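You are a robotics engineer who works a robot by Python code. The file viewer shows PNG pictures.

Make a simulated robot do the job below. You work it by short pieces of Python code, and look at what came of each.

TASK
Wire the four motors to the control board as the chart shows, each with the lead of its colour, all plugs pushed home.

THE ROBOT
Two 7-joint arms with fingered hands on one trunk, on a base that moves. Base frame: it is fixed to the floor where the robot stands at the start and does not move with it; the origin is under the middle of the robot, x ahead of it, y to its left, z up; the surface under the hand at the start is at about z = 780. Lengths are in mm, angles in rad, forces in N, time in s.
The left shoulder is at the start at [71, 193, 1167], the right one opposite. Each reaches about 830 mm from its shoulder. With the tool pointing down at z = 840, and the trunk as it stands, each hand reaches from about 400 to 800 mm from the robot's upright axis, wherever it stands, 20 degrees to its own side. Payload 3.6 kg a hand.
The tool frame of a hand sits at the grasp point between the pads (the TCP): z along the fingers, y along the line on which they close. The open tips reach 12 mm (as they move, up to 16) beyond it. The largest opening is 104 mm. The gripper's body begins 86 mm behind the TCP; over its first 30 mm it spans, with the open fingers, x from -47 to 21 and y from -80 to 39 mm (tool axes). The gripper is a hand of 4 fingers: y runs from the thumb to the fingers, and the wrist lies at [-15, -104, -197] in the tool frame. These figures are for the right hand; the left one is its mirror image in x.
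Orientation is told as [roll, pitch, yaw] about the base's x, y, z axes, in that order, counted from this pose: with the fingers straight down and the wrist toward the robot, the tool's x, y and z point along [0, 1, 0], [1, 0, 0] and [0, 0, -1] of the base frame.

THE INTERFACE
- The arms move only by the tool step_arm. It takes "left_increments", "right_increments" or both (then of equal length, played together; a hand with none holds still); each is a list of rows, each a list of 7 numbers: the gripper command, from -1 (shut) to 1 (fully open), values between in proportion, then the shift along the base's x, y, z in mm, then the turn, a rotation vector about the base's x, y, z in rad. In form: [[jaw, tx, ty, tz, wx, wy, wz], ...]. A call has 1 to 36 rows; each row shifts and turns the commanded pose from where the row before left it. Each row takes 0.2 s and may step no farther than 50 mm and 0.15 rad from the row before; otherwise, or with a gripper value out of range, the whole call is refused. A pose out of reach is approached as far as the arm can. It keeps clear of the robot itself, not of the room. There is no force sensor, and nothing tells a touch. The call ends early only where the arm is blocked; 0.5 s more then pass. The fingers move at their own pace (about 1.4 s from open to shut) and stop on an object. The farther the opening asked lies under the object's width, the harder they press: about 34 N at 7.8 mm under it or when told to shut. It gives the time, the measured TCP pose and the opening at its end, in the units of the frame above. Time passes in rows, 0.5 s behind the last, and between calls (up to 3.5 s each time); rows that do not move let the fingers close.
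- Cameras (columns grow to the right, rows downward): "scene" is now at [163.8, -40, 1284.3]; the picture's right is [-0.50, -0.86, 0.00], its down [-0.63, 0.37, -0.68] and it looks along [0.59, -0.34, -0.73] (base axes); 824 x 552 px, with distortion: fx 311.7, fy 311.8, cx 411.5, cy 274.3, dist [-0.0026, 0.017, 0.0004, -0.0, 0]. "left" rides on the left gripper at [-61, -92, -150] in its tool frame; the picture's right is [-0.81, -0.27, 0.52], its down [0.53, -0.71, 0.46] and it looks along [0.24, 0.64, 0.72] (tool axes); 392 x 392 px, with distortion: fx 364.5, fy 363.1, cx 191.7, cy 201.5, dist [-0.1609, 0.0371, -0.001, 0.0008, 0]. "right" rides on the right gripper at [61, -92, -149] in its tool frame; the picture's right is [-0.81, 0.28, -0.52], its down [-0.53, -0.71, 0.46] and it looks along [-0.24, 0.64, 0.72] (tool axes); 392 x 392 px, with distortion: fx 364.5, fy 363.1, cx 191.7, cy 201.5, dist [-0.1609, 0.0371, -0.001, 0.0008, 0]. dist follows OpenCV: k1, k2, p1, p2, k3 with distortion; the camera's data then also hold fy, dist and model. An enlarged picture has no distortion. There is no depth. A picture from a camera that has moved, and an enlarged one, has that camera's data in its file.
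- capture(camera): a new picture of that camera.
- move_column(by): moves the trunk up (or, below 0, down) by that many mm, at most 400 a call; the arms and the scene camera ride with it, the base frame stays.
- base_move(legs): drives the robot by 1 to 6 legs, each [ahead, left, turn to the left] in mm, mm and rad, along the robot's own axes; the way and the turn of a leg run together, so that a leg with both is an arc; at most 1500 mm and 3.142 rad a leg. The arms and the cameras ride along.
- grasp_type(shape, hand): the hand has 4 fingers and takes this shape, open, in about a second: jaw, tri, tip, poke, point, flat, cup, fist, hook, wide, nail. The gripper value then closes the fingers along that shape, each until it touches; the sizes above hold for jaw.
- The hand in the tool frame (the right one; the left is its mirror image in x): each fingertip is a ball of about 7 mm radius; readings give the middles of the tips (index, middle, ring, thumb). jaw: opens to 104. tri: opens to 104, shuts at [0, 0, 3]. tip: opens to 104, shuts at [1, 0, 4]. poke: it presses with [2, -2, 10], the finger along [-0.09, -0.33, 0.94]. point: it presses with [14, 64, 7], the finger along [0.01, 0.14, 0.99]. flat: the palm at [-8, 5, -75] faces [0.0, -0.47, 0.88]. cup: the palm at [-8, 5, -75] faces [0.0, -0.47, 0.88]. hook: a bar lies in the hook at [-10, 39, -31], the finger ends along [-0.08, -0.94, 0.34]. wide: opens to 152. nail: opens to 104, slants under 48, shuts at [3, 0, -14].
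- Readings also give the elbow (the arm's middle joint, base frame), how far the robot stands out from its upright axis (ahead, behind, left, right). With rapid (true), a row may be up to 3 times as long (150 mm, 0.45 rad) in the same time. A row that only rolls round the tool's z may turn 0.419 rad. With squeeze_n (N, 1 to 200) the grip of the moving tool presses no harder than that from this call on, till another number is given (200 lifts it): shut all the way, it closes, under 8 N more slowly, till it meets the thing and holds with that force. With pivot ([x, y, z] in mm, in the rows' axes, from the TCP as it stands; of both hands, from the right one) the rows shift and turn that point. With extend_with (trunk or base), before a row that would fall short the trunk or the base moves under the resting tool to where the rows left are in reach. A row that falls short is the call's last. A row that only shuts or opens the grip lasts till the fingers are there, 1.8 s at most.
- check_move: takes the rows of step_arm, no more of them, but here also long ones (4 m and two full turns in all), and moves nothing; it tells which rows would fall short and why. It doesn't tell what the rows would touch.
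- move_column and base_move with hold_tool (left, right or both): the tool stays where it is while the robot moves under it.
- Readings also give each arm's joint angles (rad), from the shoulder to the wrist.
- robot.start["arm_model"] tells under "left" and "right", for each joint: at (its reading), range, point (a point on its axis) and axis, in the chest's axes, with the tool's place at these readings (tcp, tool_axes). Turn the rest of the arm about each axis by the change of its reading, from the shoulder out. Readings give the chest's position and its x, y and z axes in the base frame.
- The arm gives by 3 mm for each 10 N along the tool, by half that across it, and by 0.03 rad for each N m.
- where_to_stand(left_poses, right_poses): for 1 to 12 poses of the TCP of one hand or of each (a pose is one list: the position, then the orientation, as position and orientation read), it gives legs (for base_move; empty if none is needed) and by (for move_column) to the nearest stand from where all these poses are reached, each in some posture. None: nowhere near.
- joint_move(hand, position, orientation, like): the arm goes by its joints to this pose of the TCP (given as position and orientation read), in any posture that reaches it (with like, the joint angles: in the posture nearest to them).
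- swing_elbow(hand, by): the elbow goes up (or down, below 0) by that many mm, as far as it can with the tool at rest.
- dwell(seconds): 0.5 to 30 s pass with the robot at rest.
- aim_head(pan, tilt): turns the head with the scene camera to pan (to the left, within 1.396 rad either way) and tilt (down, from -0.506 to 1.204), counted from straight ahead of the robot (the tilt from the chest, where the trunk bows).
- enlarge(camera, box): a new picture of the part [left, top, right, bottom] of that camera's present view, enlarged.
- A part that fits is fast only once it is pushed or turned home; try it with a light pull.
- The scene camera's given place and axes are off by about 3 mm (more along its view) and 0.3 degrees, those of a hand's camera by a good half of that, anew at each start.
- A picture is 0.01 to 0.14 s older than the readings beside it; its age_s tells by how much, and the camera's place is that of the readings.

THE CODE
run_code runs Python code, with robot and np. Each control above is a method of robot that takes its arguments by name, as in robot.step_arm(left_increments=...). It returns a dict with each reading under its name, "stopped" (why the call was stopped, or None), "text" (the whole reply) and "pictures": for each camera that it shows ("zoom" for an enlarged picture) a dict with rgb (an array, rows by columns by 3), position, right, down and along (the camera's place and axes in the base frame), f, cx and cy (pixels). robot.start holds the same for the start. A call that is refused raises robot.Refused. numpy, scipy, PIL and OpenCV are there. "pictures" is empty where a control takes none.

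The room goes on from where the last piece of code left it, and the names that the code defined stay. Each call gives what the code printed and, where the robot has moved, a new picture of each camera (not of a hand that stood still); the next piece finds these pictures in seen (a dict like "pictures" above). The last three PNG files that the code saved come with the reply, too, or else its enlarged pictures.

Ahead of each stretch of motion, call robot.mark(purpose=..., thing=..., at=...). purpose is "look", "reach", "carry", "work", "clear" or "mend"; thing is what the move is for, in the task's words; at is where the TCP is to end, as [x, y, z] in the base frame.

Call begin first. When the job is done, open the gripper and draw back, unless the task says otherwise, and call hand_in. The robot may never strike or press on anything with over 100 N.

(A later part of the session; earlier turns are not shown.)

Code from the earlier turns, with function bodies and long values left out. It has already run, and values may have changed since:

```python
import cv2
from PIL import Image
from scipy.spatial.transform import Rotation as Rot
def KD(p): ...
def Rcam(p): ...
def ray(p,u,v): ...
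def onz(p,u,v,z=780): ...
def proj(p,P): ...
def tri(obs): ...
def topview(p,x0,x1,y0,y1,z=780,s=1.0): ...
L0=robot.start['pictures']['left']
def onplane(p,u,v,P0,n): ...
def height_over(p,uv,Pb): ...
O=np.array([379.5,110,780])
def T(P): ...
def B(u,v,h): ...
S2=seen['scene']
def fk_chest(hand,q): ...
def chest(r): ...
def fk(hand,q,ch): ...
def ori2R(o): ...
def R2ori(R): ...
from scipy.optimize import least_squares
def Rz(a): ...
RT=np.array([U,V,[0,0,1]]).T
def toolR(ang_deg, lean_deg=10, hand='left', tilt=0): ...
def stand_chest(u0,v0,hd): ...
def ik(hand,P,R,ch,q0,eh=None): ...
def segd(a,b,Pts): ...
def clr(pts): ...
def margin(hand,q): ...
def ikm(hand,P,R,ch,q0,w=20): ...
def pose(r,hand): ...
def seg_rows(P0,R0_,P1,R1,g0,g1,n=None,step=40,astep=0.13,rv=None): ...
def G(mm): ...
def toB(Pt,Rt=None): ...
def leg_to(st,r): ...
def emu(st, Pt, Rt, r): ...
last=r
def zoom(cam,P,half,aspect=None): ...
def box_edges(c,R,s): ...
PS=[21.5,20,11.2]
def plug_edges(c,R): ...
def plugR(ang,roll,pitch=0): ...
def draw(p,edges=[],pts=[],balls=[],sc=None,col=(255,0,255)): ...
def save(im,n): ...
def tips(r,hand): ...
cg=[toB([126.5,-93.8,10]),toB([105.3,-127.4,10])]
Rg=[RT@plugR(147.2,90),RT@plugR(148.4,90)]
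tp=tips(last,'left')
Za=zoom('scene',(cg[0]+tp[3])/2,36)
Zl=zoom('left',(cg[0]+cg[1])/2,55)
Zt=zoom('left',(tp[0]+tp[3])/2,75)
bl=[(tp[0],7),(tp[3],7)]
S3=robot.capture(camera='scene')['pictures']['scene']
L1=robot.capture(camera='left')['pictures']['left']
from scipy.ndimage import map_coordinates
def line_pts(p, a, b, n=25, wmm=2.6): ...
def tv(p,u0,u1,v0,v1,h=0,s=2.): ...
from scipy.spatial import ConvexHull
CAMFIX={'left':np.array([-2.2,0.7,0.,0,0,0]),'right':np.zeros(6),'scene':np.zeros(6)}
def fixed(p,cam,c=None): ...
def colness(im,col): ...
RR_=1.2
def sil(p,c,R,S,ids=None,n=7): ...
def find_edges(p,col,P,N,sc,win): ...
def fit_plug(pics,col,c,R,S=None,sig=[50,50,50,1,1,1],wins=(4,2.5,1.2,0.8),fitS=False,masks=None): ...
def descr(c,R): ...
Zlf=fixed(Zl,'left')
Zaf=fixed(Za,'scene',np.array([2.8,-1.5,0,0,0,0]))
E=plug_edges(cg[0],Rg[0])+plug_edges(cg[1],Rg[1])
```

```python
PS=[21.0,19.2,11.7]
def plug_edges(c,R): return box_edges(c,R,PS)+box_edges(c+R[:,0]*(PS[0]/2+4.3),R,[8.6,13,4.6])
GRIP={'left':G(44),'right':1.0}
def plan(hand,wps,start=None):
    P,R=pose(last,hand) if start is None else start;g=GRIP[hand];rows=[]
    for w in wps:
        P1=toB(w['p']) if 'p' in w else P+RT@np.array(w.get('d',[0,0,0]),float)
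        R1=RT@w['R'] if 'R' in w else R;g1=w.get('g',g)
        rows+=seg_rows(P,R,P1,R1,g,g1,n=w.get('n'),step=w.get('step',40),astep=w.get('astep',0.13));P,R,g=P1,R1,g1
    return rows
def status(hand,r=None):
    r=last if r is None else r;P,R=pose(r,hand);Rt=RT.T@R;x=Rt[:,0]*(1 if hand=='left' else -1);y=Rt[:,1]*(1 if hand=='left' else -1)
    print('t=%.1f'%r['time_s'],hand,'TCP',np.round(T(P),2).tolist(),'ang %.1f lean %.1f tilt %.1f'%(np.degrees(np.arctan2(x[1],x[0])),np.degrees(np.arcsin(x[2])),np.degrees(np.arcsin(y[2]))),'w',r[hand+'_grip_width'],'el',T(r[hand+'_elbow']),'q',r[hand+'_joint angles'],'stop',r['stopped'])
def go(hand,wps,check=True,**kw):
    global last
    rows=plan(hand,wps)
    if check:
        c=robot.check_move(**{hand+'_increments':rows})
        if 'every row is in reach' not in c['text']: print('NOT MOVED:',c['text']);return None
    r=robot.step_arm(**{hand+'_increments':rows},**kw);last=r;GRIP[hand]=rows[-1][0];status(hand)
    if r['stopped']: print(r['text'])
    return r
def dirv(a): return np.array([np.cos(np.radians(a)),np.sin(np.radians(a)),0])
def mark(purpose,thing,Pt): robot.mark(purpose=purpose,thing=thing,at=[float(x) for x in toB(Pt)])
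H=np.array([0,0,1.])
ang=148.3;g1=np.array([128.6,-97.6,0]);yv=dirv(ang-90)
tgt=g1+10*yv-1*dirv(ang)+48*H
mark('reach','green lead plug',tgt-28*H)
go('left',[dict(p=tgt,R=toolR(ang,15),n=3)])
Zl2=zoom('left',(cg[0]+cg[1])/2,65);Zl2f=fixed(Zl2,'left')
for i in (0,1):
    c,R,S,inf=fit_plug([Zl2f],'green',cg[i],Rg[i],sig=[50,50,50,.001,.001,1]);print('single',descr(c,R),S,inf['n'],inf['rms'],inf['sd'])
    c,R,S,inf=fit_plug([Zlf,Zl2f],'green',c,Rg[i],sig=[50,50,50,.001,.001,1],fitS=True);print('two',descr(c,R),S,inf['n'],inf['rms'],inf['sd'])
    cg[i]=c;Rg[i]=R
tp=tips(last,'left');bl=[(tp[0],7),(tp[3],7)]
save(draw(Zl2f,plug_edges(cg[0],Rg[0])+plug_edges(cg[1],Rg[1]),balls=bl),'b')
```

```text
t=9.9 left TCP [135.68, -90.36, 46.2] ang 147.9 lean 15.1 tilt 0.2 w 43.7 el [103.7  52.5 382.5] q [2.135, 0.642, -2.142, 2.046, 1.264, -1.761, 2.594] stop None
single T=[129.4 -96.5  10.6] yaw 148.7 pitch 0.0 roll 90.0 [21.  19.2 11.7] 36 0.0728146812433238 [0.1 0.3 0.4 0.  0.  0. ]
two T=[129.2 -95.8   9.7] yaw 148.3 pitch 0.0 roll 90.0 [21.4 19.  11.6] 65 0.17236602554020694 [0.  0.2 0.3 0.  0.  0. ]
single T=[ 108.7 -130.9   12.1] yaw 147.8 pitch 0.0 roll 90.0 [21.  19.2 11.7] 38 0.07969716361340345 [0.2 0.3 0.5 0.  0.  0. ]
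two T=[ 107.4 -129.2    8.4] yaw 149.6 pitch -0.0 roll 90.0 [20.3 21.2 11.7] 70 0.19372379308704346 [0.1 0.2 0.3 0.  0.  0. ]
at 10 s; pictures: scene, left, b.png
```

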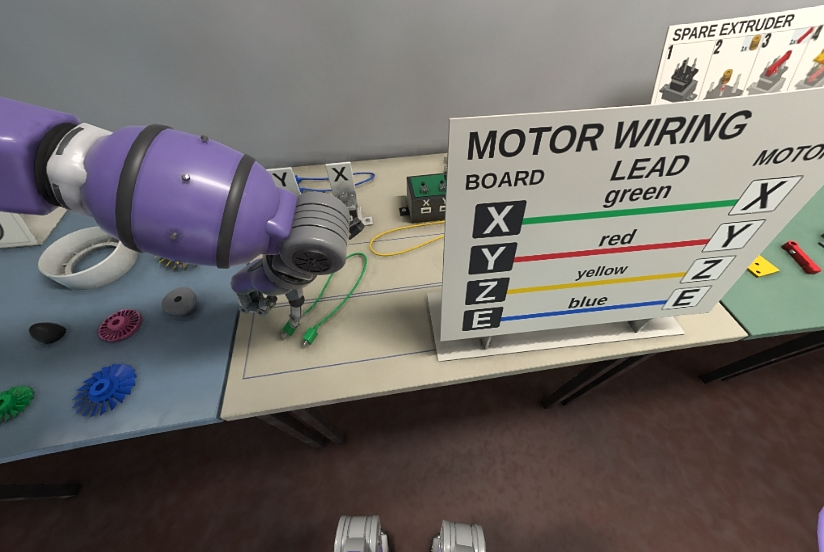

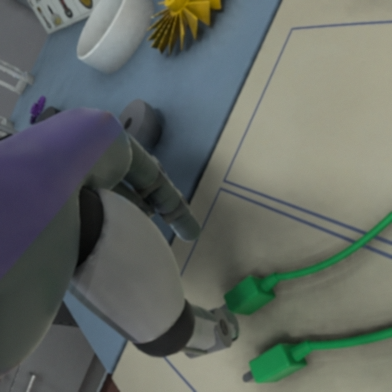

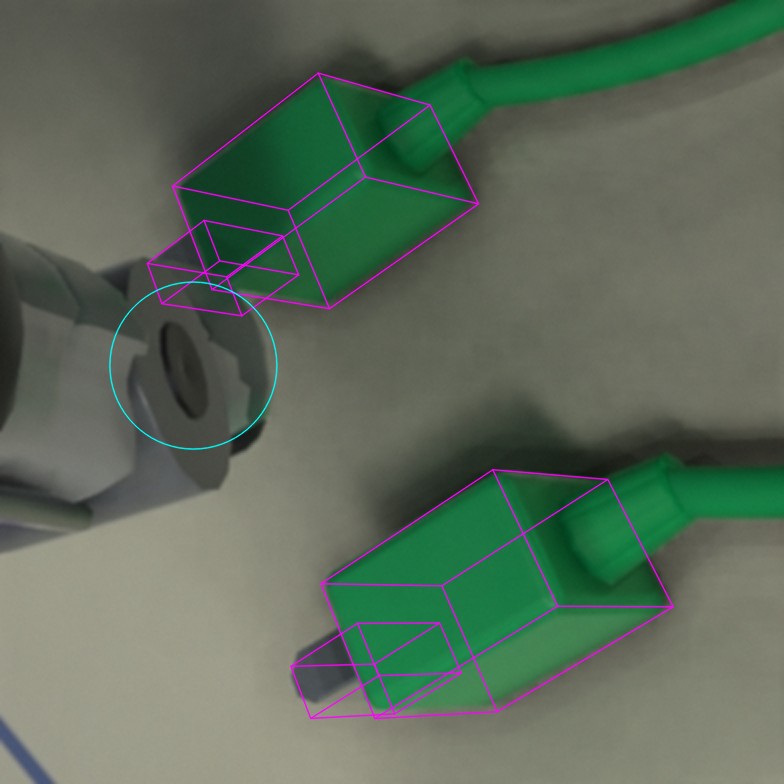

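```python
g1=np.array([129.3,-96.4,0]);ang=148.4;yv=dirv(ang-90)
def topple_wps(c,ang,side,w,lean=15):
    # side +1: thumb pushes towards +y of the left tool; c: plug centre on the table; w: opening
    yv=dirv(ang-90)*side;off=(w/2+7.5)
    p0=c+yv*(off-19)+19.5*H-0.0*dirv(ang)
    return [dict(p=p0,R=toolR(ang,lean),n=2),dict(d=yv*6,n=1)]+[dict(d=yv*4.5+H*z,n=1) for z in (2.6,2.2,1.6,1.0)]
mark('work','green lead plug',g1+yv*34+27*H)
go('left',topple_wps(g1,ang,1,44))
Zl=zoom('left',toB(g1+10*yv+6*H),70);Za=zoom('scene',toB(g1+6*H),30)
```

```text
t=11.6 left TCP [147.11, -67.14, 28.6] ang 148.7 lean 14.8 tilt -0.2 w 43.7 el [ 94.8  72.7 375.3] q [2.101, 0.698, -2.166, 1.998, 1.196, -1.714, 2.536] stop None
at 12 s; pictures: scene, left, 053_zoom.png, 055_zoom.png
```

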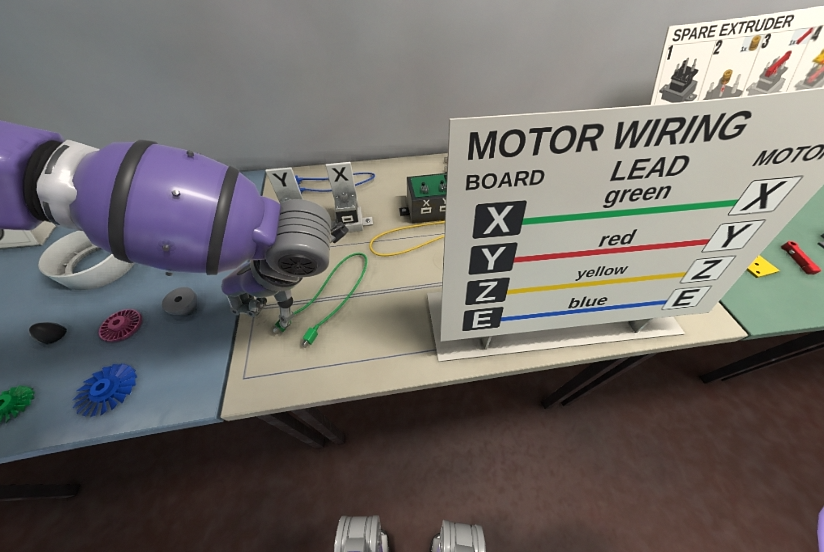

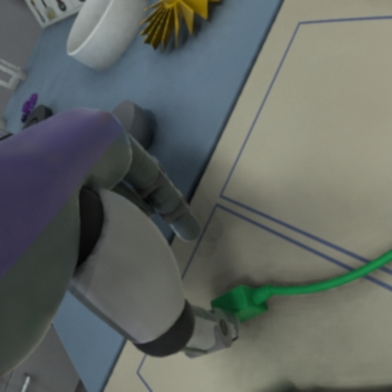

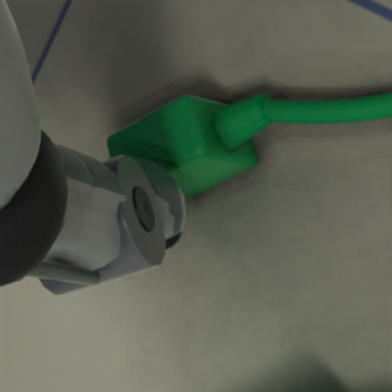

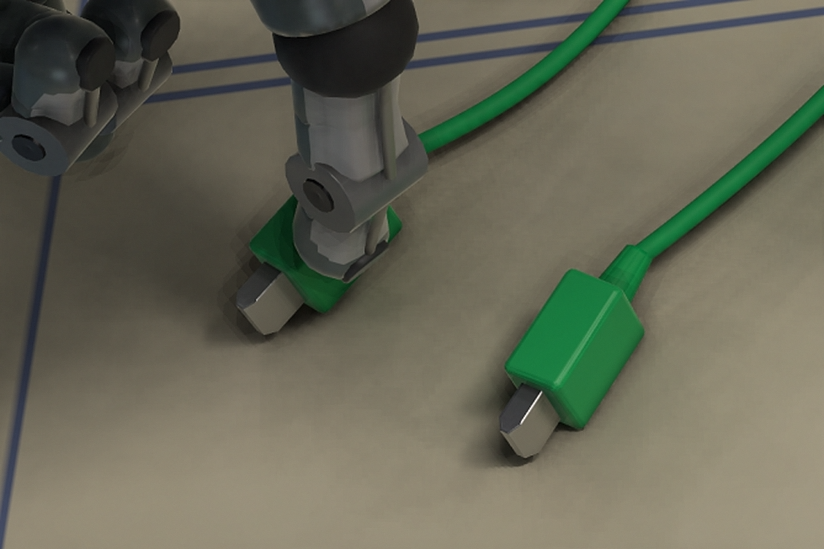

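```python
Zlf=fixed(Zl,'left');Zaf=fixed(Za,'scene',np.array([2.8,-1.5,0,0,0,0]))
tp=tips(last,'left');bl=[(tp[0],7),(tp[3],7)];print(T(tp))
mk=lambda P:(np.linalg.norm(P-np.array([135,205]),axis=1)<62)|(np.linalg.norm(P-np.array([245,120]),axis=1)<28)
for roll in (110,130,150):
    c,R,S,inf=fit_plug([Zlf],'green',toB(g1+yv*12+11*H),RT@plugR(ang,roll),sig=[50,50,0.5,.3,.3,.3],masks=[mk],wins=(5,4,2.5,1.2,.8));print(descr(c,R),inf['n'],inf['rms'],inf['sd'],(T(c)-g1)@yv)
save(draw(Zlf,plug_edges(c,R),balls=bl),'b');save(draw(Zaf,plug_edges(c,R),balls=bl),'a')
```

```text
[[161.4 -41.9  24.3]
 [148.  -71.7  76.6]
 [135.7 -67.7  88.1]
 [130.3 -92.1  25.3]]
T=[138.8 -84.3  10.9] yaw 141.6 pitch -0.8 roll 89.7 21 0.03212559035401613 [0.1 0.3 0.4 0.  0.  0. ] 15.272332443395186
T=[135.8 -84.2  10.9] yaw 170.8 pitch -46.5 roll 158.8 12 0.09620750077689351 [0.2 0.5 0.5 0.  0.  0. ] 13.751420713911703
T=[140.5 -86.1  11. ] yaw 142.6 pitch -2.7 roll 150.2 8 0.10003108205984615 [2.8 2.4 0.5 0.3 0.3 0.1] 14.652633032427747
at 12 s; pictures: b.png, a.png
```

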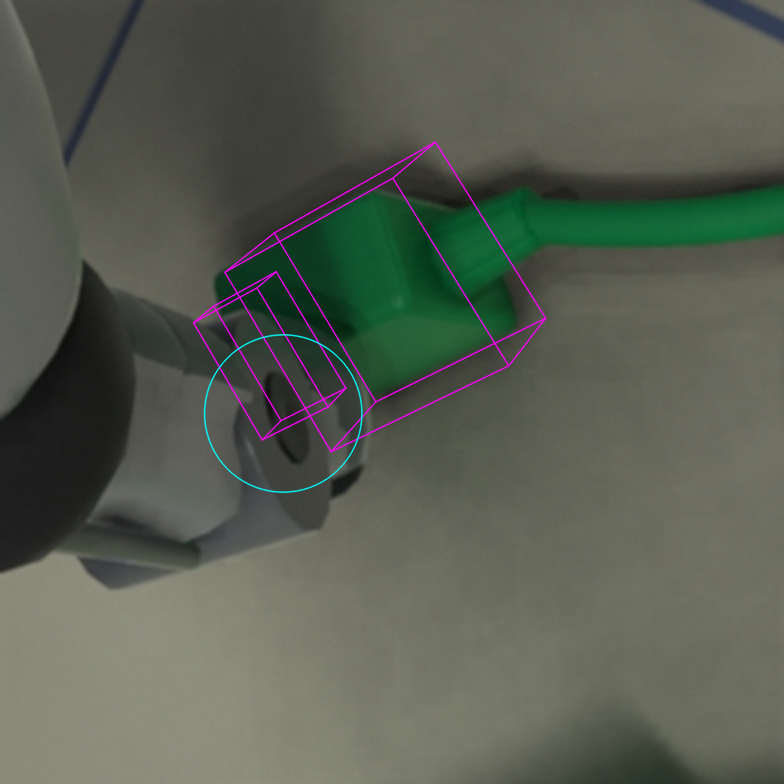

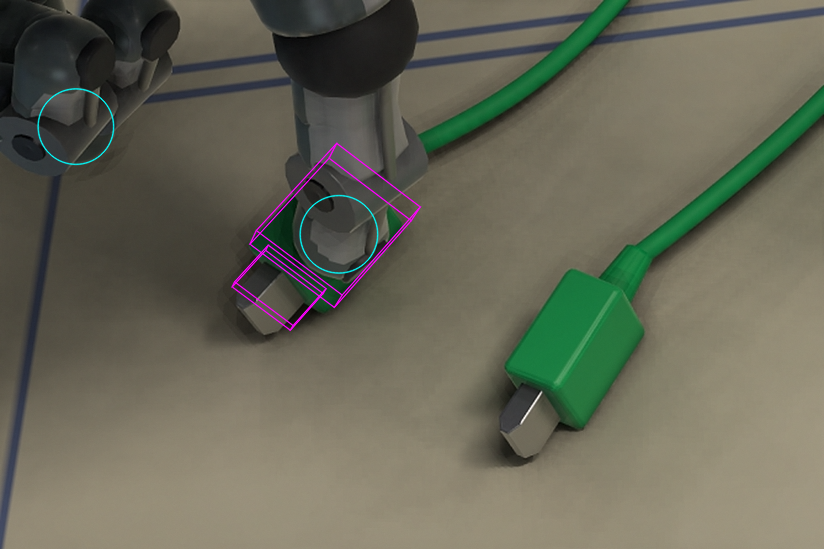

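```python
CMD={'left':pose(last,'left'),'right':pose(last,'right')}
def go(hand,wps,check=True,**kw):
    global last
    rows=plan(hand,wps,CMD[hand])
    if check:
        c=robot.check_move(**{hand+'_increments':rows})
        if 'every row is in reach' not in c['text']: print('NOT MOVED:',c['text']);return None
    r=robot.step_arm(**{hand+'_increments':rows},**kw);last=r;GRIP[hand]=rows[-1][0]
    P,R=CMD[hand]
    for w in rows: P=P+np.array(w[1:4]);R=Rot.from_rotvec(w[4:]).as_matrix()@R
    CMD[hand]=(P,R);status(hand);Pm,Rm=pose(r,hand)
    print('   meas-cmd',np.round(RT.T@(Pm-P),2).tolist(),np.round(np.degrees(RT.T@Rot.from_matrix(Rm@R.T).as_rotvec()),2).tolist())
    if r['stopped']: print(r['text']);CMD[hand]=(Pm,Rm)
    return r
c1=np.array([138.8,-84.0,0]);ang=142;yv=dirv(ang-90);av=dirv(ang)
top=c1-19.3*yv-1.5*av+(19.5+7+4.3)*H
mark('work','green lead plug',top+28*yv-10*H)
go('left',[dict(d=H*7-yv*8,n=1),dict(p=top+5*H,R=toolR(ang,15),g=G(24),n=3),dict(p=top-2*H,n=2)])
Zl=zoom('left',toB(c1+12*H),70);Za=zoom('scene',toB(c1+12*H),30)
Zlf=fixed(Zl,'left');Zaf=fixed(Za,'scene',np.array([2.8,-1.5,0,0,0,0]))
tp=tips(last,'left');bl=[(tp[0],7),(tp[3],7)];print(T(tp),last['left_fingertips'])
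c,R,S,inf=fit_plug([Zlf],'green',toB(c1+10*H),RT@plugR(ang,90),sig=[50,50,1,.3,.3,.3]);print(descr(c,R),inf['n'],inf['rms'],inf['sd'])
save(draw(Zlf,plug_edges(c,R),balls=bl),'b');save(draw(Zaf,plug_edges(c,R),balls=bl),'a')
```

```text
t=13.3 left TCP [127.89, -100.53, 30.4] ang 142.1 lean 15.0 tilt 0.1 w 23.2 el [103.   42.6 371.8] q [2.075, 0.604, -2.157, 2.056, 1.175, -1.744, 2.576] stop None
   meas-cmd [-0.21, -0.4, 1.6] [0.06, -0.11, 0.04]
[[ 136.7  -88.2   27.2]
 [ 128.4 -105.3   78.1]
 [ 116.4 -100.1   89.9]
 [ 115.1 -115.8   27.4]] [[-0.2, 15.1, 3.3], [9.1, -3.3, -47.0], [24.4, -6.6, -55.1], [-0.1, -19.9, 3.0]]
T=[139.4 -84.5  11.1] yaw 142.4 pitch -2.1 roll 87.3 28 0.08331902898569178 [0.  0.5 0.6 0.  0.  0. ]
at 13 s; pictures: scene, left, b.png, a.png
```

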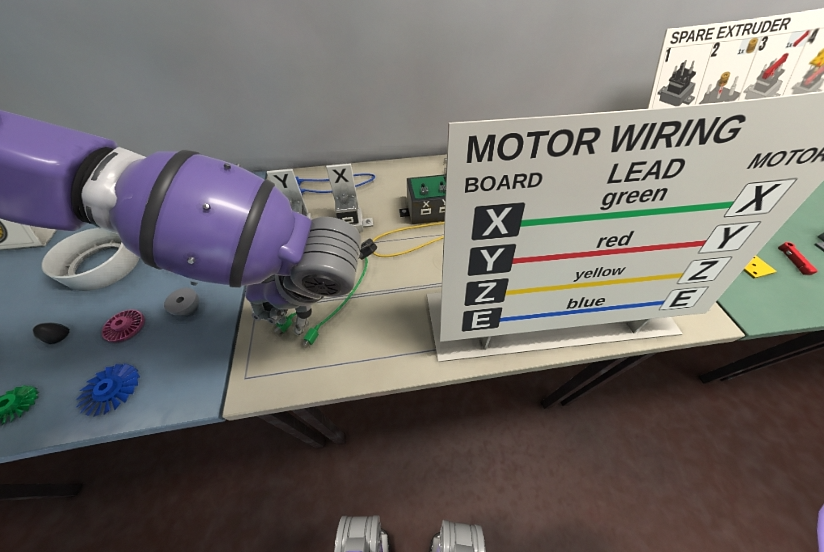

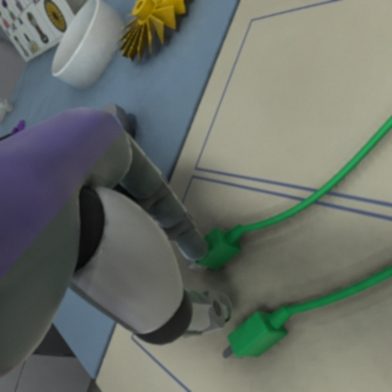

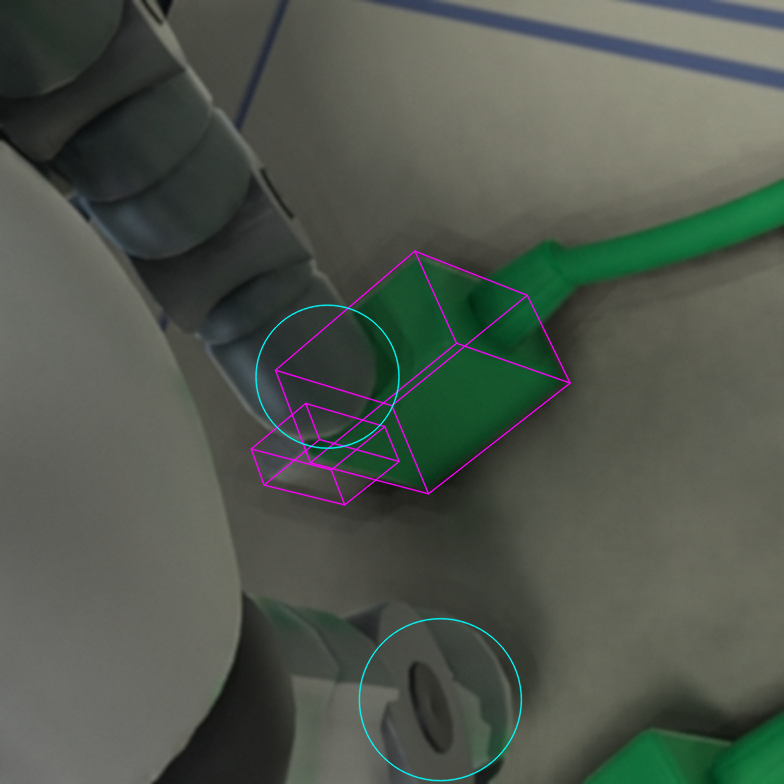

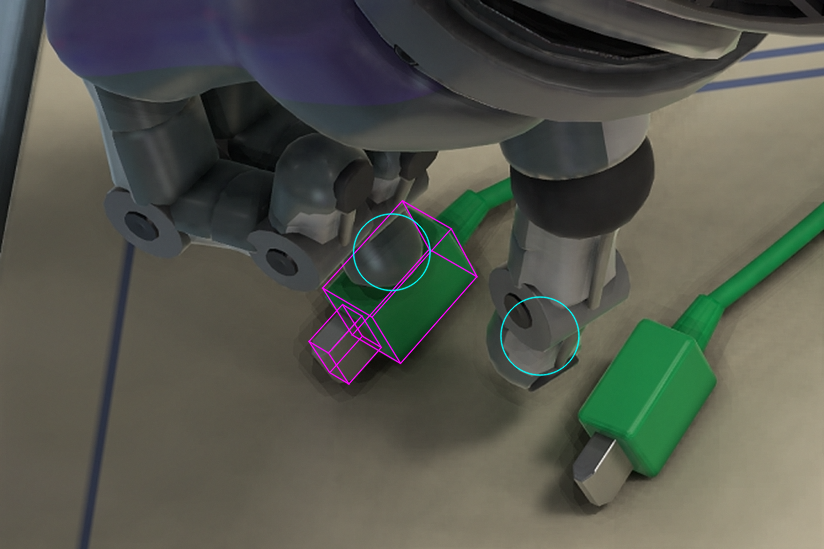

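```python
go('left',[dict(d=yv*4+0.3*H,n=1),dict(d=yv*4+0.3*H,n=1),dict(d=yv*4,n=1),dict(d=yv*4-0.3*H,n=1)])
def look(Pt,hl=70,hs=30,hand='left'):
    global Zl,Za,Zlf,Zaf,tp,bl
    Zl=zoom(hand,toB(Pt),hl);Za=zoom('scene',toB(Pt),hs)
    Zlf=fixed(Zl,hand);Zaf=fixed(Za,'scene')
    tp=tips(last,hand);bl=[(tp[0],7),(tp[3],7)];print('tips',np.round(T(tp[[0,3]]),1).tolist(),last[hand+'_fingertips'][0],last[hand+'_fingertips'][3])
CAMFIX['scene']=np.array([2.8,-1.5,0,0,0,0])
look(c1+10*yv+12*H)
```

```text
t=14.6 left TCP [137.89, -87.87, 27.0] ang 142.0 lean 15.2 tilt -0.2 w 25.0 el [102.4  54.3 374.1] q [2.08, 0.642, -2.169, 2.04, 1.15, -1.719, 2.527] stop None
   meas-cmd [-0.06, -0.34, -2.1] [-0.03, 0.33, 0.04]
tips [[149.3, -71.0, 22.2], [125.1, -103.1, 24.2]] [0.1, 20.3, 4.9] [-0.1, -19.9, 3.0]
at 15 s; pictures: scene, left, 067_zoom.png, 069_zoom.png
```

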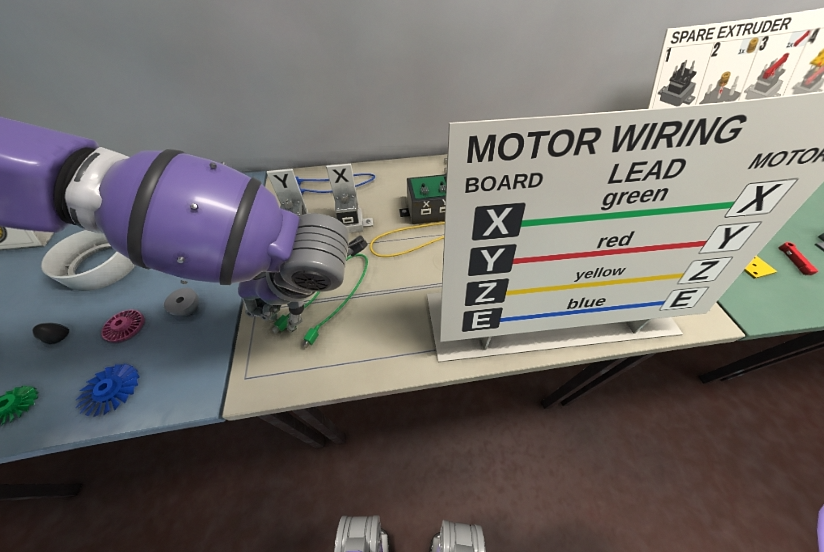

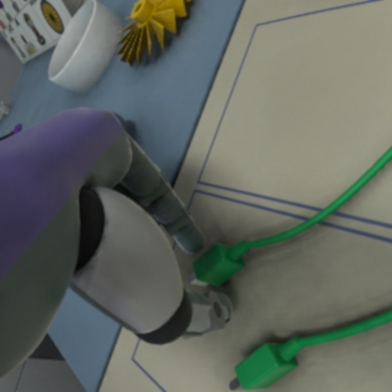

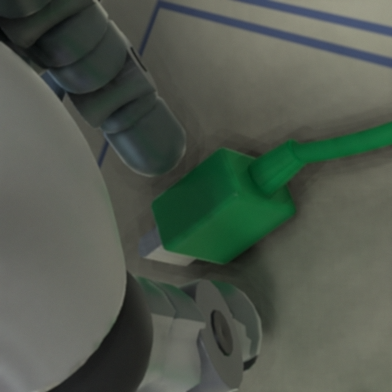

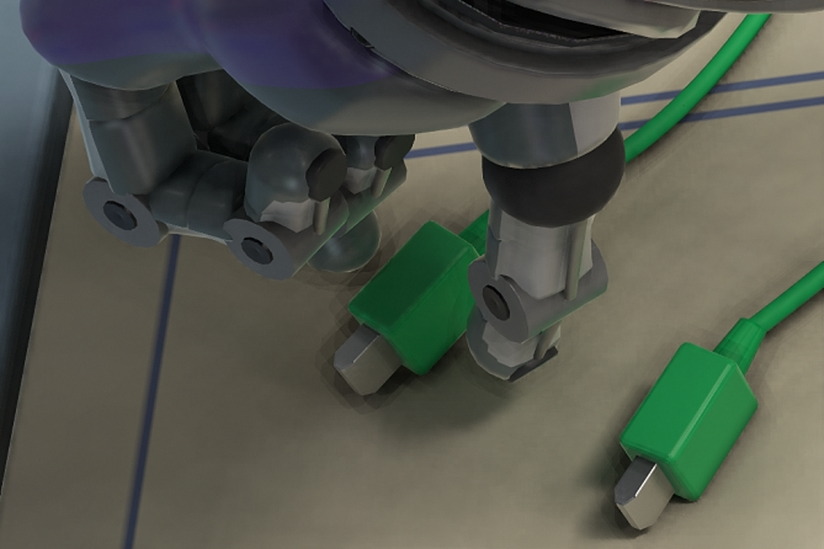

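```python
for roll in (90,110):
    c,R,S,inf=fit_plug([Zlf],'green',toB(c1+10*H),RT@plugR(ang,roll),sig=[50,50,1,.3,.3,.3]);print(descr(c,R),inf['n'],inf['rms'],inf['sd'])
    c_,R_,S,inf=fit_plug([Zaf],'green',c,R,sig=[50,50,.1,.3,.3,.3]);print('scene',descr(c_,R_),inf['n'],inf['rms'],inf['sd'])
c2,R2,S,inf=fit_plug([Zaf],'green',toB([108,-131,10]),RT@plugR(148,90),sig=[50,50,.1,.3,.3,.3]);print('g2 scene',descr(c2,R2),inf['n'],inf['rms'],inf['sd'])
save(draw(Zlf,plug_edges(c,R),balls=bl),'b');save(draw(Zaf,plug_edges(c,R)+plug_edges(c2,R2),balls=bl),'a')
z=zoom('left',toB([190,-140,5]),110)
save(z['rgb'],'c')
```

```text
T=[142.6 -80.6  10. ] yaw 140.1 pitch -1.5 roll 88.9 38 0.06466346834399858 [0.  0.4 0.4 0.  0.  0. ]
scene T=[142.6 -81.4  10. ] yaw 137.1 pitch 4.4 roll 87.5 27 0.1354110082503504 [0.1 0.1 0.1 0.  0.  0. ]
T=[142.7 -80.8  10.2] yaw 140.4 pitch -1.8 roll 88.1 38 0.06800480562659166 [0.  0.4 0.4 0.  0.  0. ]
scene T=[142.4 -81.5  10.2] yaw 137.0 pitch 4.4 roll 87.4 27 0.13529263354270119 [0.1 0.1 0.1 0.  0.  0. ]
g2 scene T=[ 108.9 -130.9   10. ] yaw 147.3 pitch 1.4 roll 88.7 30 0.10757518206802041 [0.1 0.  0.1 0.  0.  0. ]
at 15 s; pictures: b.png, a.png, c.png
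```

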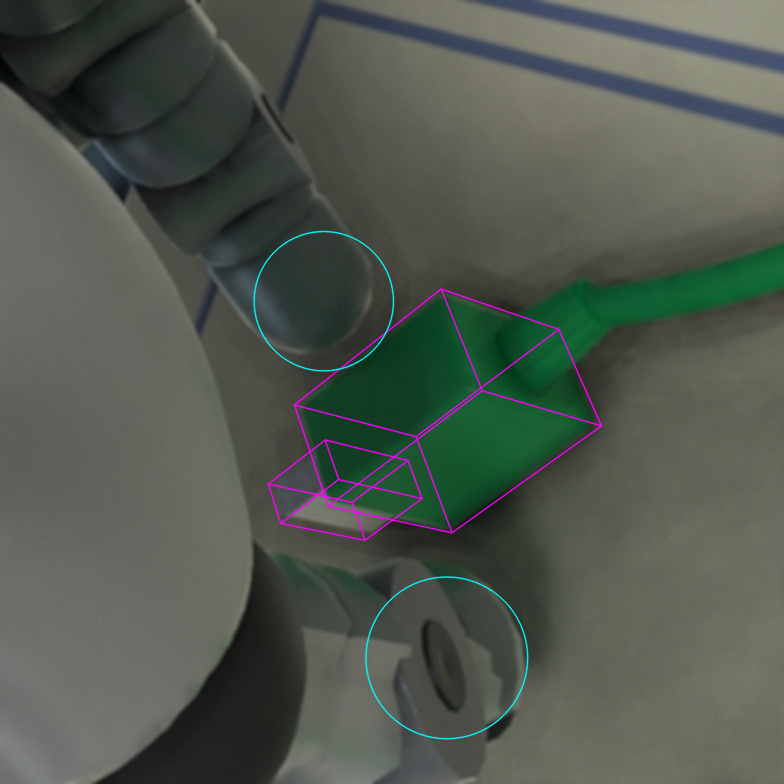

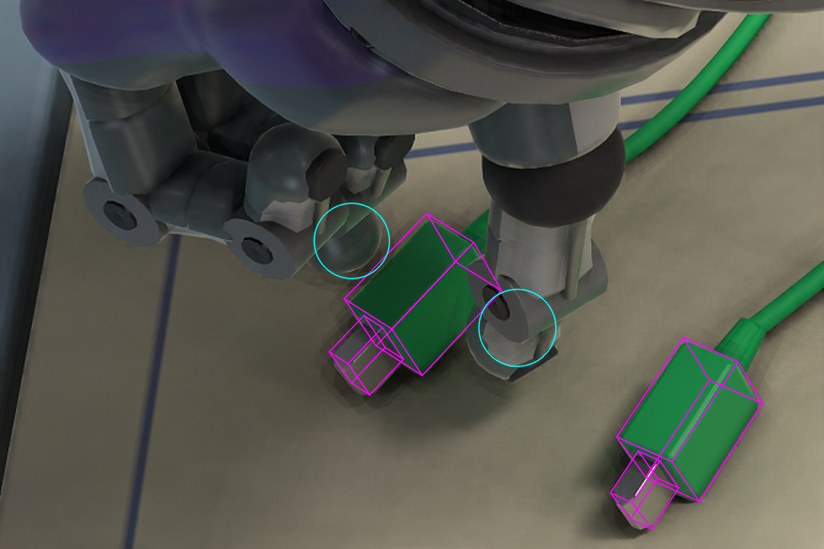

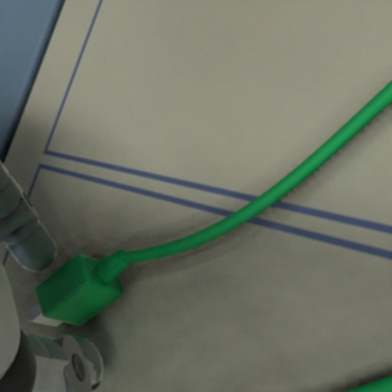

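```python
CMD['left']=pose(last,'left')
CAMFIX['left']=np.array([-1.6,1.0,0,0,0,0])
Zlf=fixed(Zl,'left')
c,R,S,inf=fit_plug([Zlf],'green',toB([142.6,-80.6,10]),RT@plugR(140,90),sig=[50,50,.3,.01,.01,.3]);print(descr(c,R),inf['n'],inf['rms'])
c1=T(c)*[1,1,0];ang=140.;yv=dirv(ang-90);av=dirv(ang)
TH=np.array([0,-16.5,3.1])
def thumb_wp(c,ang,s,h,beta,hand='left',lean=15,back=2.0,**k):
    # thumb centre at s (towards the thumb side, from the upright plug's centre) and height h
    sg=1 if hand=='left' else -1
    R=toolR(ang,lean,hand,sg*beta);sv=dirv(ang+90*sg)
    return dict(p=c+sv*s-dirv(ang)*back+h*H-R@TH,R=R,**k)
mark('work','green lead plug',thumb_wp(c1,ang,28,9,0)['p'])
go('left',[dict(d=8*H+yv*4,n=1),thumb_wp(c1,ang,2.5,33,14,g=G(17),n=2),thumb_wp(c1,ang,2.5,30,32,n=3),thumb_wp(c1,ang,2.5,26.2,32,n=2)])
look(c1+12*H)
c,R,S,inf=fit_plug([Zlf],'green',c,R,sig=[50,50,.3,.1,.1,.3]);print(descr(c,R),inf['n'],inf['rms'])
save(draw(Zlf,plug_edges(c,R),balls=[(tp[0],7),(tp[3],8)]),'b');save(draw(Zaf,plug_edges(c,R),balls=[(tp[0],7),(tp[3],8)]),'a')
```

```text
T=[142.6 -81.2   9.8] yaw 140.0 pitch -0.4 roll 89.2 38 0.08866313054574976
t=16.3 left TCP [153.08, -71.36, 21.7] ang 131.6 lean 12.7 tilt -32.0 w 15.0 el [ 58.3 134.7 375. ] q [2.096, 0.942, -2.077, 1.85, 1.44, -1.337, 1.869] stop None
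   meas-cmd [-0.1, 1.66, 1.7] [0.06, 0.03, -0.29]
tips [[159.5, -64.0, 10.3], [142.9, -81.9, 27.9]] [-1.3, 14.3, 4.3] [0.3, -15.7, 2.6]
T=[142.5 -80.5   9.7] yaw 139.0 pitch -0.5 roll 89.9 17 0.07281413709768751
at 16 s; pictures: scene, left, b.png, a.png
```

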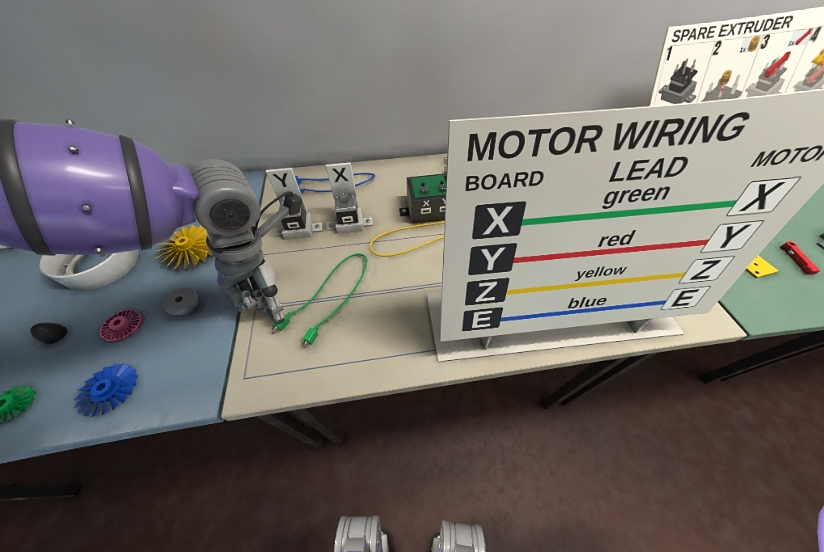

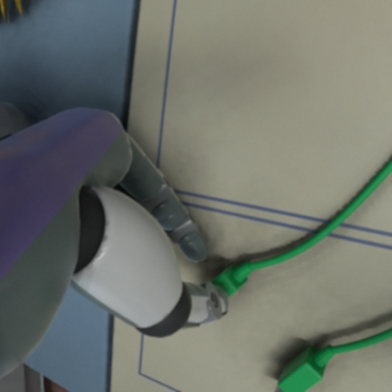

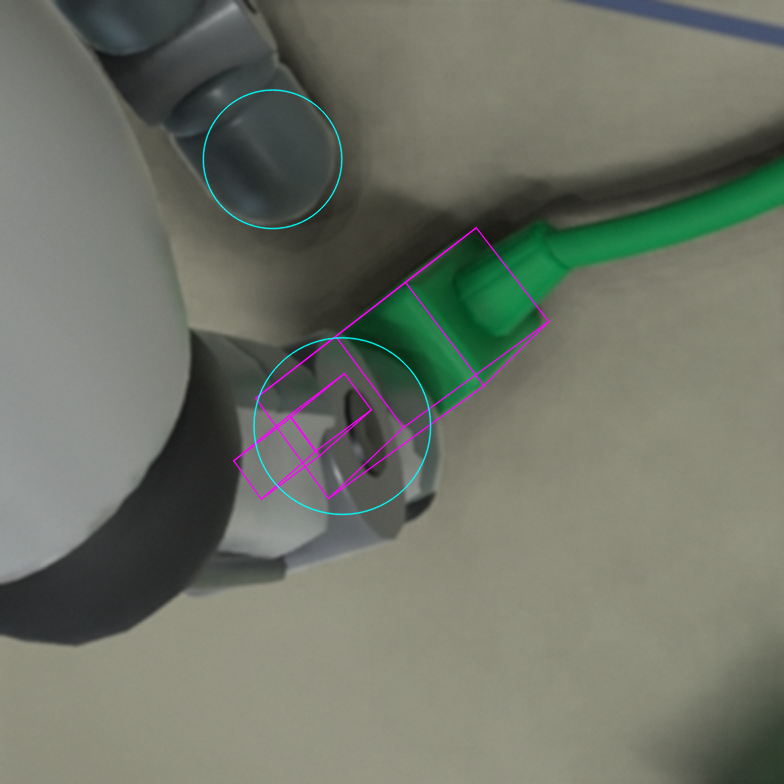

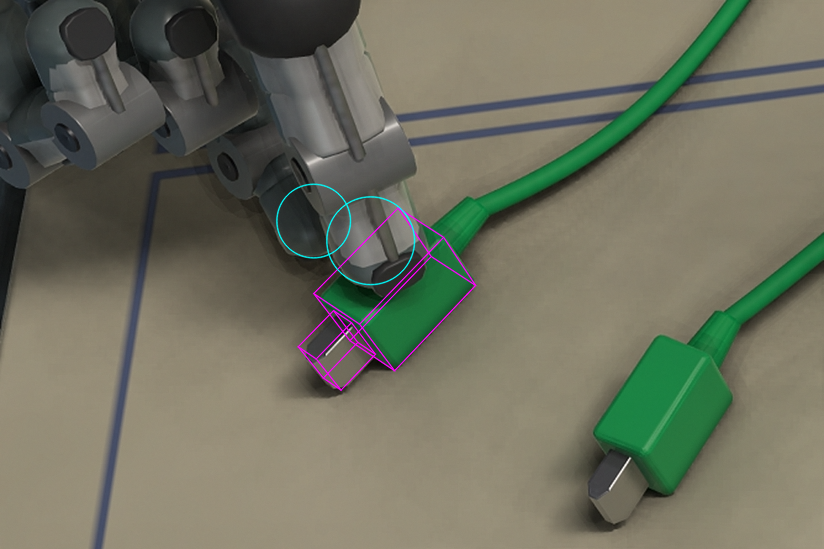

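```python
go('left',[thumb_wp(c1,ang,8,26.4,32,n=2),thumb_wp(c1,ang,13.5,26.0,32,n=2)])
look(c1+12*H-yv*6,hl=50,hs=22)
```

```text
t=17.4 left TCP [145.62, -81.91, 21.8] ang 131.8 lean 12.6 tilt -31.6 w 15.0 el [ 60.3 130.1 372.6] q [2.091, 0.93, -2.073, 1.878, 1.431, -1.34, 1.911] stop None
   meas-cmd [-0.49, -0.47, 2.0] [0.2, -0.34, -0.17]
tips [[152.1, -74.5, 10.5], [135.4, -92.5, 28.0]] [-1.3, 14.3, 4.3] [0.3, -15.7, 2.6]
at 17 s; pictures: scene, left, 083_zoom.png, 085_zoom.png
```

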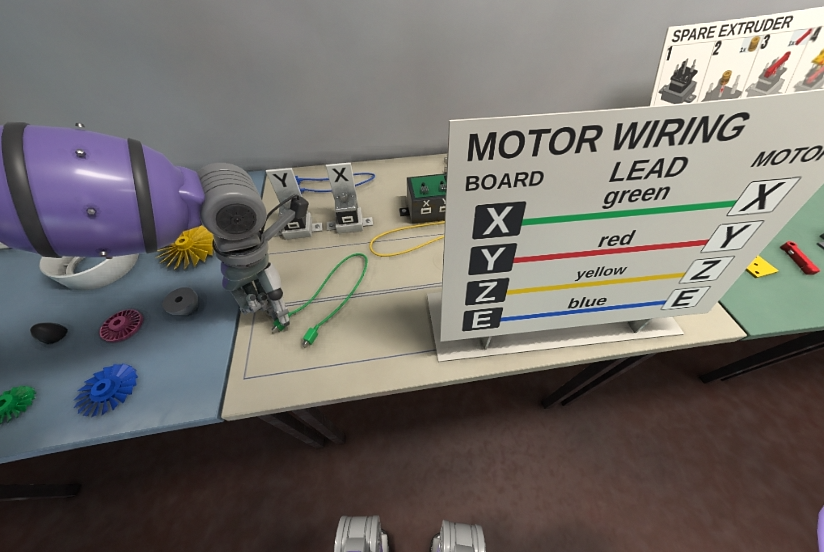

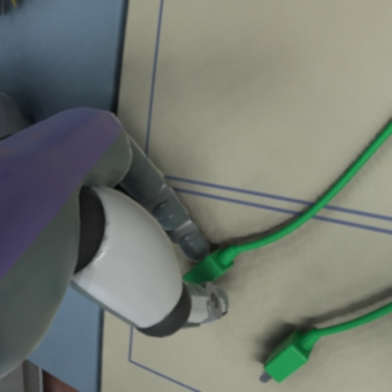

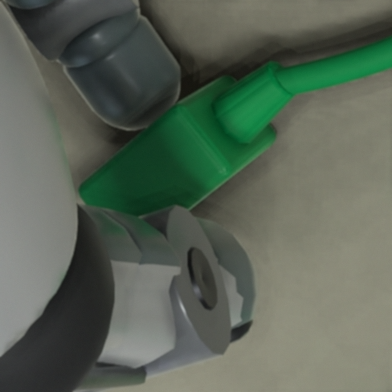

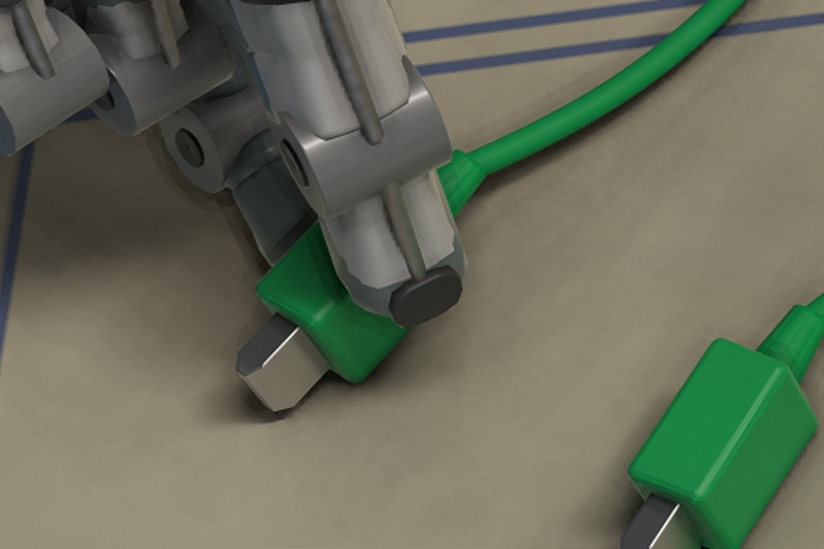

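```python
import os,glob
c_,R_,S,inf=fit_plug([Zlf],'green',c,R,sig=[50,50,.3,.1,.1,.3]);print(descr(c_,R_),inf['n'],inf['rms'])
c_s,R_s,S,inf=fit_plug([Zaf],'green',c,R,sig=[50,50,.1,.01,.01,.3]);print('scene',descr(c_s,R_s),inf['n'],inf['rms'])
print(last['text'])
print(sorted(os.listdir('.'))[-12:])
im=Image.open(sorted(glob.glob('0*zoom.png'))[-2]);print(im.info)
save(draw(Zlf,plug_edges(c_,R_),balls=[(tp[0],7),(tp[3],8)]),'b');save(draw(Zaf,plug_edges(c_,R_),balls=[(tp[0],7),(tp[3],8)]),'a')
```

```text
T=[139.9 -80.5   9.7] yaw 139.0 pitch 2.2 roll 90.1 25 0.08481400078483019
scene T=[142.3 -81.9   9.7] yaw 134.2 pitch -0.3 roll 89.8 19 0.1689633252711247
time_s: 17.4
left_position: [517.9, 16.4, 801.8]
left_orientation: [0.259, 0.552, 0.786]
left_grip_width: 15.0
left_shape: tip
left_fingertips: [[-1.3, 14.3, 4.3], [9.0, -3.2, -46.7], [25.4, -6.8, -56.1], [0.3, -15.7, 2.6]]
left_joint angles: [2.091, 0.93, -2.073, 1.878, 1.431, -1.34, 1.911]
left_elbow: [450.3, 234.7, 1152.6]
right_position: [93.3, -623.3, 1059.3]
right_orientation: [-0.001, -0.001, -1.043]
right_grip_width: 103.8
right_shape: jaw
right_fingertips: [[6.0, 57.7, 3.0], [-11.1, 59.0, 3.9], [-28.5, 59.1, -0.6], [0.0, -58.7, 2.3]]
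right_joint angles: [-0.471, 0.75, 1.833, 2.429, 1.337, -1.836, 0.576]
right_elbow: [-165.8, -466.8, 1050.1]
left joints allow a turn about the tool's z of: [3.491, -1.92]
trunk travel left (down, up): [-398.0, 138.0]
robot x, y, heading: [62.2, -88.4, -0.291]
stands out: [511.0, 260.0, 503.0, 573.0]
chest position: [111.2, -106.5, 1173.3]
chest axes: [[0.8413, -0.2544, -0.477], [0.2894, 0.9572, 0.0], [0.4566, -0.1381, 0.8789]]
head pan, tilt: [0.051, 0.949]
['.link', '.mark', '.new', '.shown', 'a.png', 'b.png', 'c.png', 'now.json', 'pics', 'printed.txt', 'top.png']
Traceback (most recent call last):
  File "code27", line 6, in <module>
    im=Image.open(sorted(glob.glob('0*zoom.png'))[-2]);print(im.info)
                  ~~~~~~~~~~~~~~~~~~~~~~~~~~~~~~~^^^^
IndexError: list index out of range
at 17 s; pictures: none, as the robot has not moved
```

```python
Zw=zoom('left',toB([135,-110,10]),100);Zwf=fixed(Zw,'left')
cA,RA,S,inf=fit_plug([Zwf],'green',toB([108,-131,9.7]),RT@plugR(148,90),sig=[50,50,50,.01,.01,.3]);print('g2',descr(cA,RA),inf['n'],inf['rms'],inf['sd'])
cA,RA,S,inf=fit_plug([Zwf],'green',toB([108,-131,9.7]),RT@plugR(148,90),sig=[50,50,.01,.01,.01,.3]);print('g2',descr(cA,RA),inf['n'],inf['rms'],inf['sd'])
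cB,RB,S,inf=fit_plug([Zaf],'green',toB([108,-131,9.7]),RT@plugR(148,90),sig=[50,50,.01,.01,.01,.3]);print('g2 scene',descr(cB,RB),inf['n'],inf['rms'],inf['sd'])
save(draw(Zlf,plug_edges(c_,R_),balls=[(tp[0],7),(tp[3],8)]),'b');save(draw(Zaf,plug_edges(c,R),balls=[(tp[0],7),(tp[3],8)]),'a');save(draw(Zwf,plug_edges(c,R)+plug_edges(cA,RA)),'c')
```

```text
g2 T=[ 108.1 -130.9   13.5] yaw 147.7 pitch -0.1 roll 89.5 34 0.10556422499621242 [0.4 0.1 0.7 0.  0.  0. ]
g2 T=[ 105.5 -130.4    9.7] yaw 146.3 pitch 0.0 roll 89.2 34 0.1566678008277654 [0.1 0.  0.  0.  0.  0. ]
g2 scene T=[ 108.9 -131.     9.7] yaw 147.8 pitch 0.3 roll 89.3 26 0.08845983935277038 [0.1 0.  0.  0.  0.  0. ]
at 17 s; pictures: b.png, a.png, c.png
```

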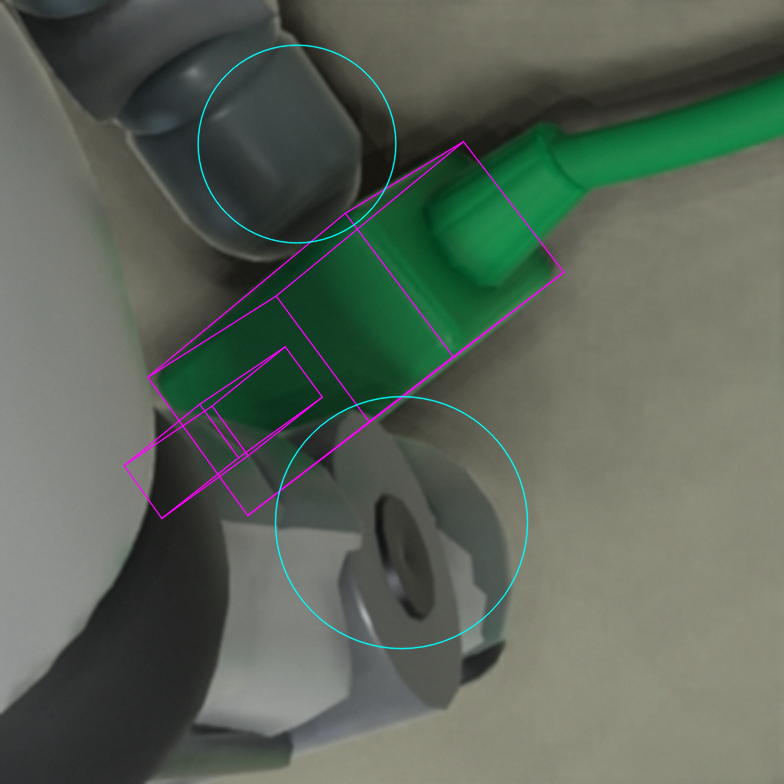

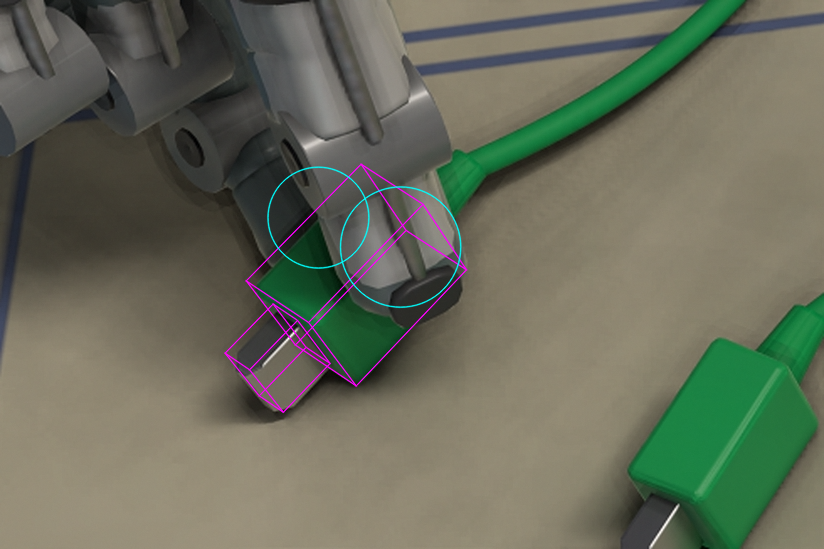

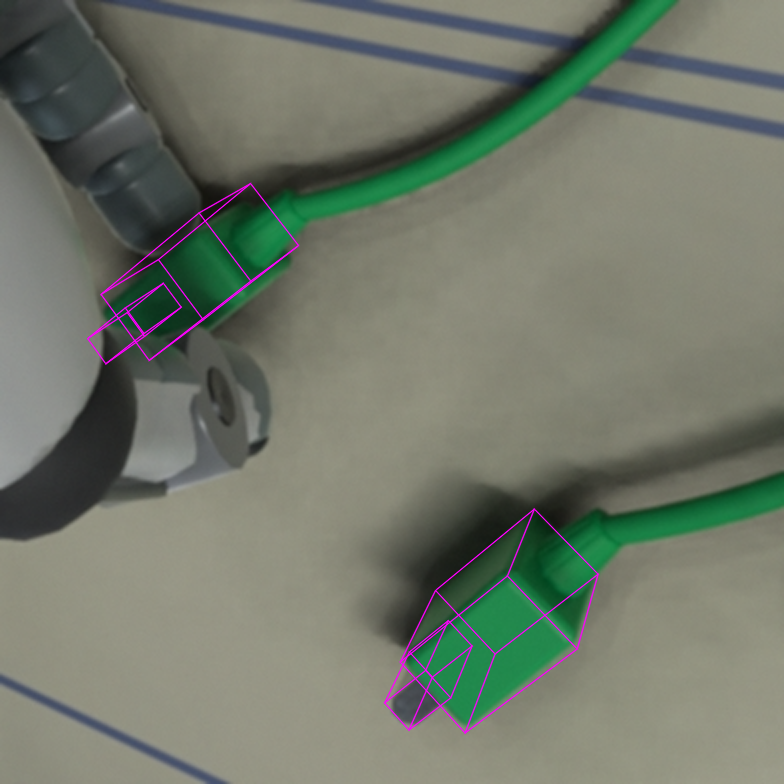

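```python
fs=sorted(os.listdir('pics'));print(fs)
im=Image.open('pics/'+fs[-1]);print(im.info)
```

```text
['000_left.json', '000_left.png', '000_right.json', '000_right.png', '000_scene.json', '000_scene.png', '001_left.json', '001_left.png', '001_right.json', '001_right.png', '001_scene.json', '001_scene.png', '002_zoom.json', '002_zoom.png', '003_zoom.json', '003_zoom.png', '004_zoom.json', '004_zoom.png', '005_zoom.json', '005_zoom.png', '006_zoom.json', '006_zoom.png', '007_zoom.json', '007_zoom.png', '008_zoom.json', '008_zoom.png', '009_zoom.json', '009_zoom.png', '010_zoom.json', '010_zoom.png', '011_zoom.json', '011_zoom.png', '013_left.json', '013_left.png', '013_right.json', '013_right.png', '013_scene.json', '013_scene.png', '015_zoom.json', '015_zoom.png', '016_zoom.json', '016_zoom.png', '017_zoom.json', '017_zoom.png', '019_left.json', '019_left.png', '019_right.json', '019_right.png', '019_scene.json', '019_scene.png', '024_left.json', '024_left.png', '024_right.json', '024_right.png', '024_scene.json', '024_scene.png', '028_left.json', '028_left.png', '028_right.json', '028_right.png', '028_scene.json', '028_scene.png', '032_left.json', '032_left.png', '032_right.json', '032_right.png', '032_scene.json', '032_scene.png', '036_left.json', '036_left.png', '036_right.json', '036_right.png', '036_scene.json', '036_scene.png', '037_scene.json', '037_scene.png', '038_zoom.json', '038_zoom.png', '039_left.json', '039_left.png', '040_zoom.json', '040_zoom.png', '041_left.json', '041_left.png', '042_zoom.json', '042_zoom.png', '043_scene.json', '043_scene.png', '044_left.json', '044_left.png', '047_left.json', '047_left.png', '048_zoom.json', '048_zoom.png', '049_left.json', '049_left.png', '049_right.json', '049_right.png', '049_scene.json', '049_scene.png', '052_left.json',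 '052_left.png', '053_zoom.json', '053_zoom.png', '054_scene.json', '054_scene.png', '055_zoom.json', '055_zoom.png', '056_left.json', '056_left.png', '056_right.json', '056_right.png', '056_scene.json', '056_scene.png', '059_left.json', '059_left.png', '060_zoom.json', '060_zoom.png', '061_scene.json', '061_scene.png', '062_zoom.json', '062_zoom.png', '063_left.json', '063_left.png', '063_right.json', '063_right.png', '063_scene.json', '063_scene.png', '066_left.json', '066_left.png', '067_zoom.json', '067_zoom.png', '068_scene.json', '068_scene.png', '069_zoom.json', '069_zoom.png', '070_left.json', '070_left.png', '070_right.json', '070_right.png', '070_scene.json', '070_scene.png', '071_left.json', '071_left.png', '072_zoom.json', '072_zoom.png', '075_left.json', '075_left.png', '076_zoom.json', '076_zoom.png', '077_scene.json', '077_scene.png', '078_zoom.json', '078_zoom.png', '079_left.json', '079_left.png', '079_right.json', '079_right.png', '079_scene.json', '079_scene.png', '082_left.json', '082_left.png', '083_zoom.json', '083_zoom.png', '084_scene.json', '084_scene.png', '085_zoom.json', '085_zoom.png', '086_left.json', '086_left.png', '086_right.json', '086_right.png', '086_scene.json', '086_scene.png', '087_left.json', '087_left.png', '088_zoom.json', '088_zoom.png']
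{}
at 17 s; pictures: none, as the robot has not moved
```

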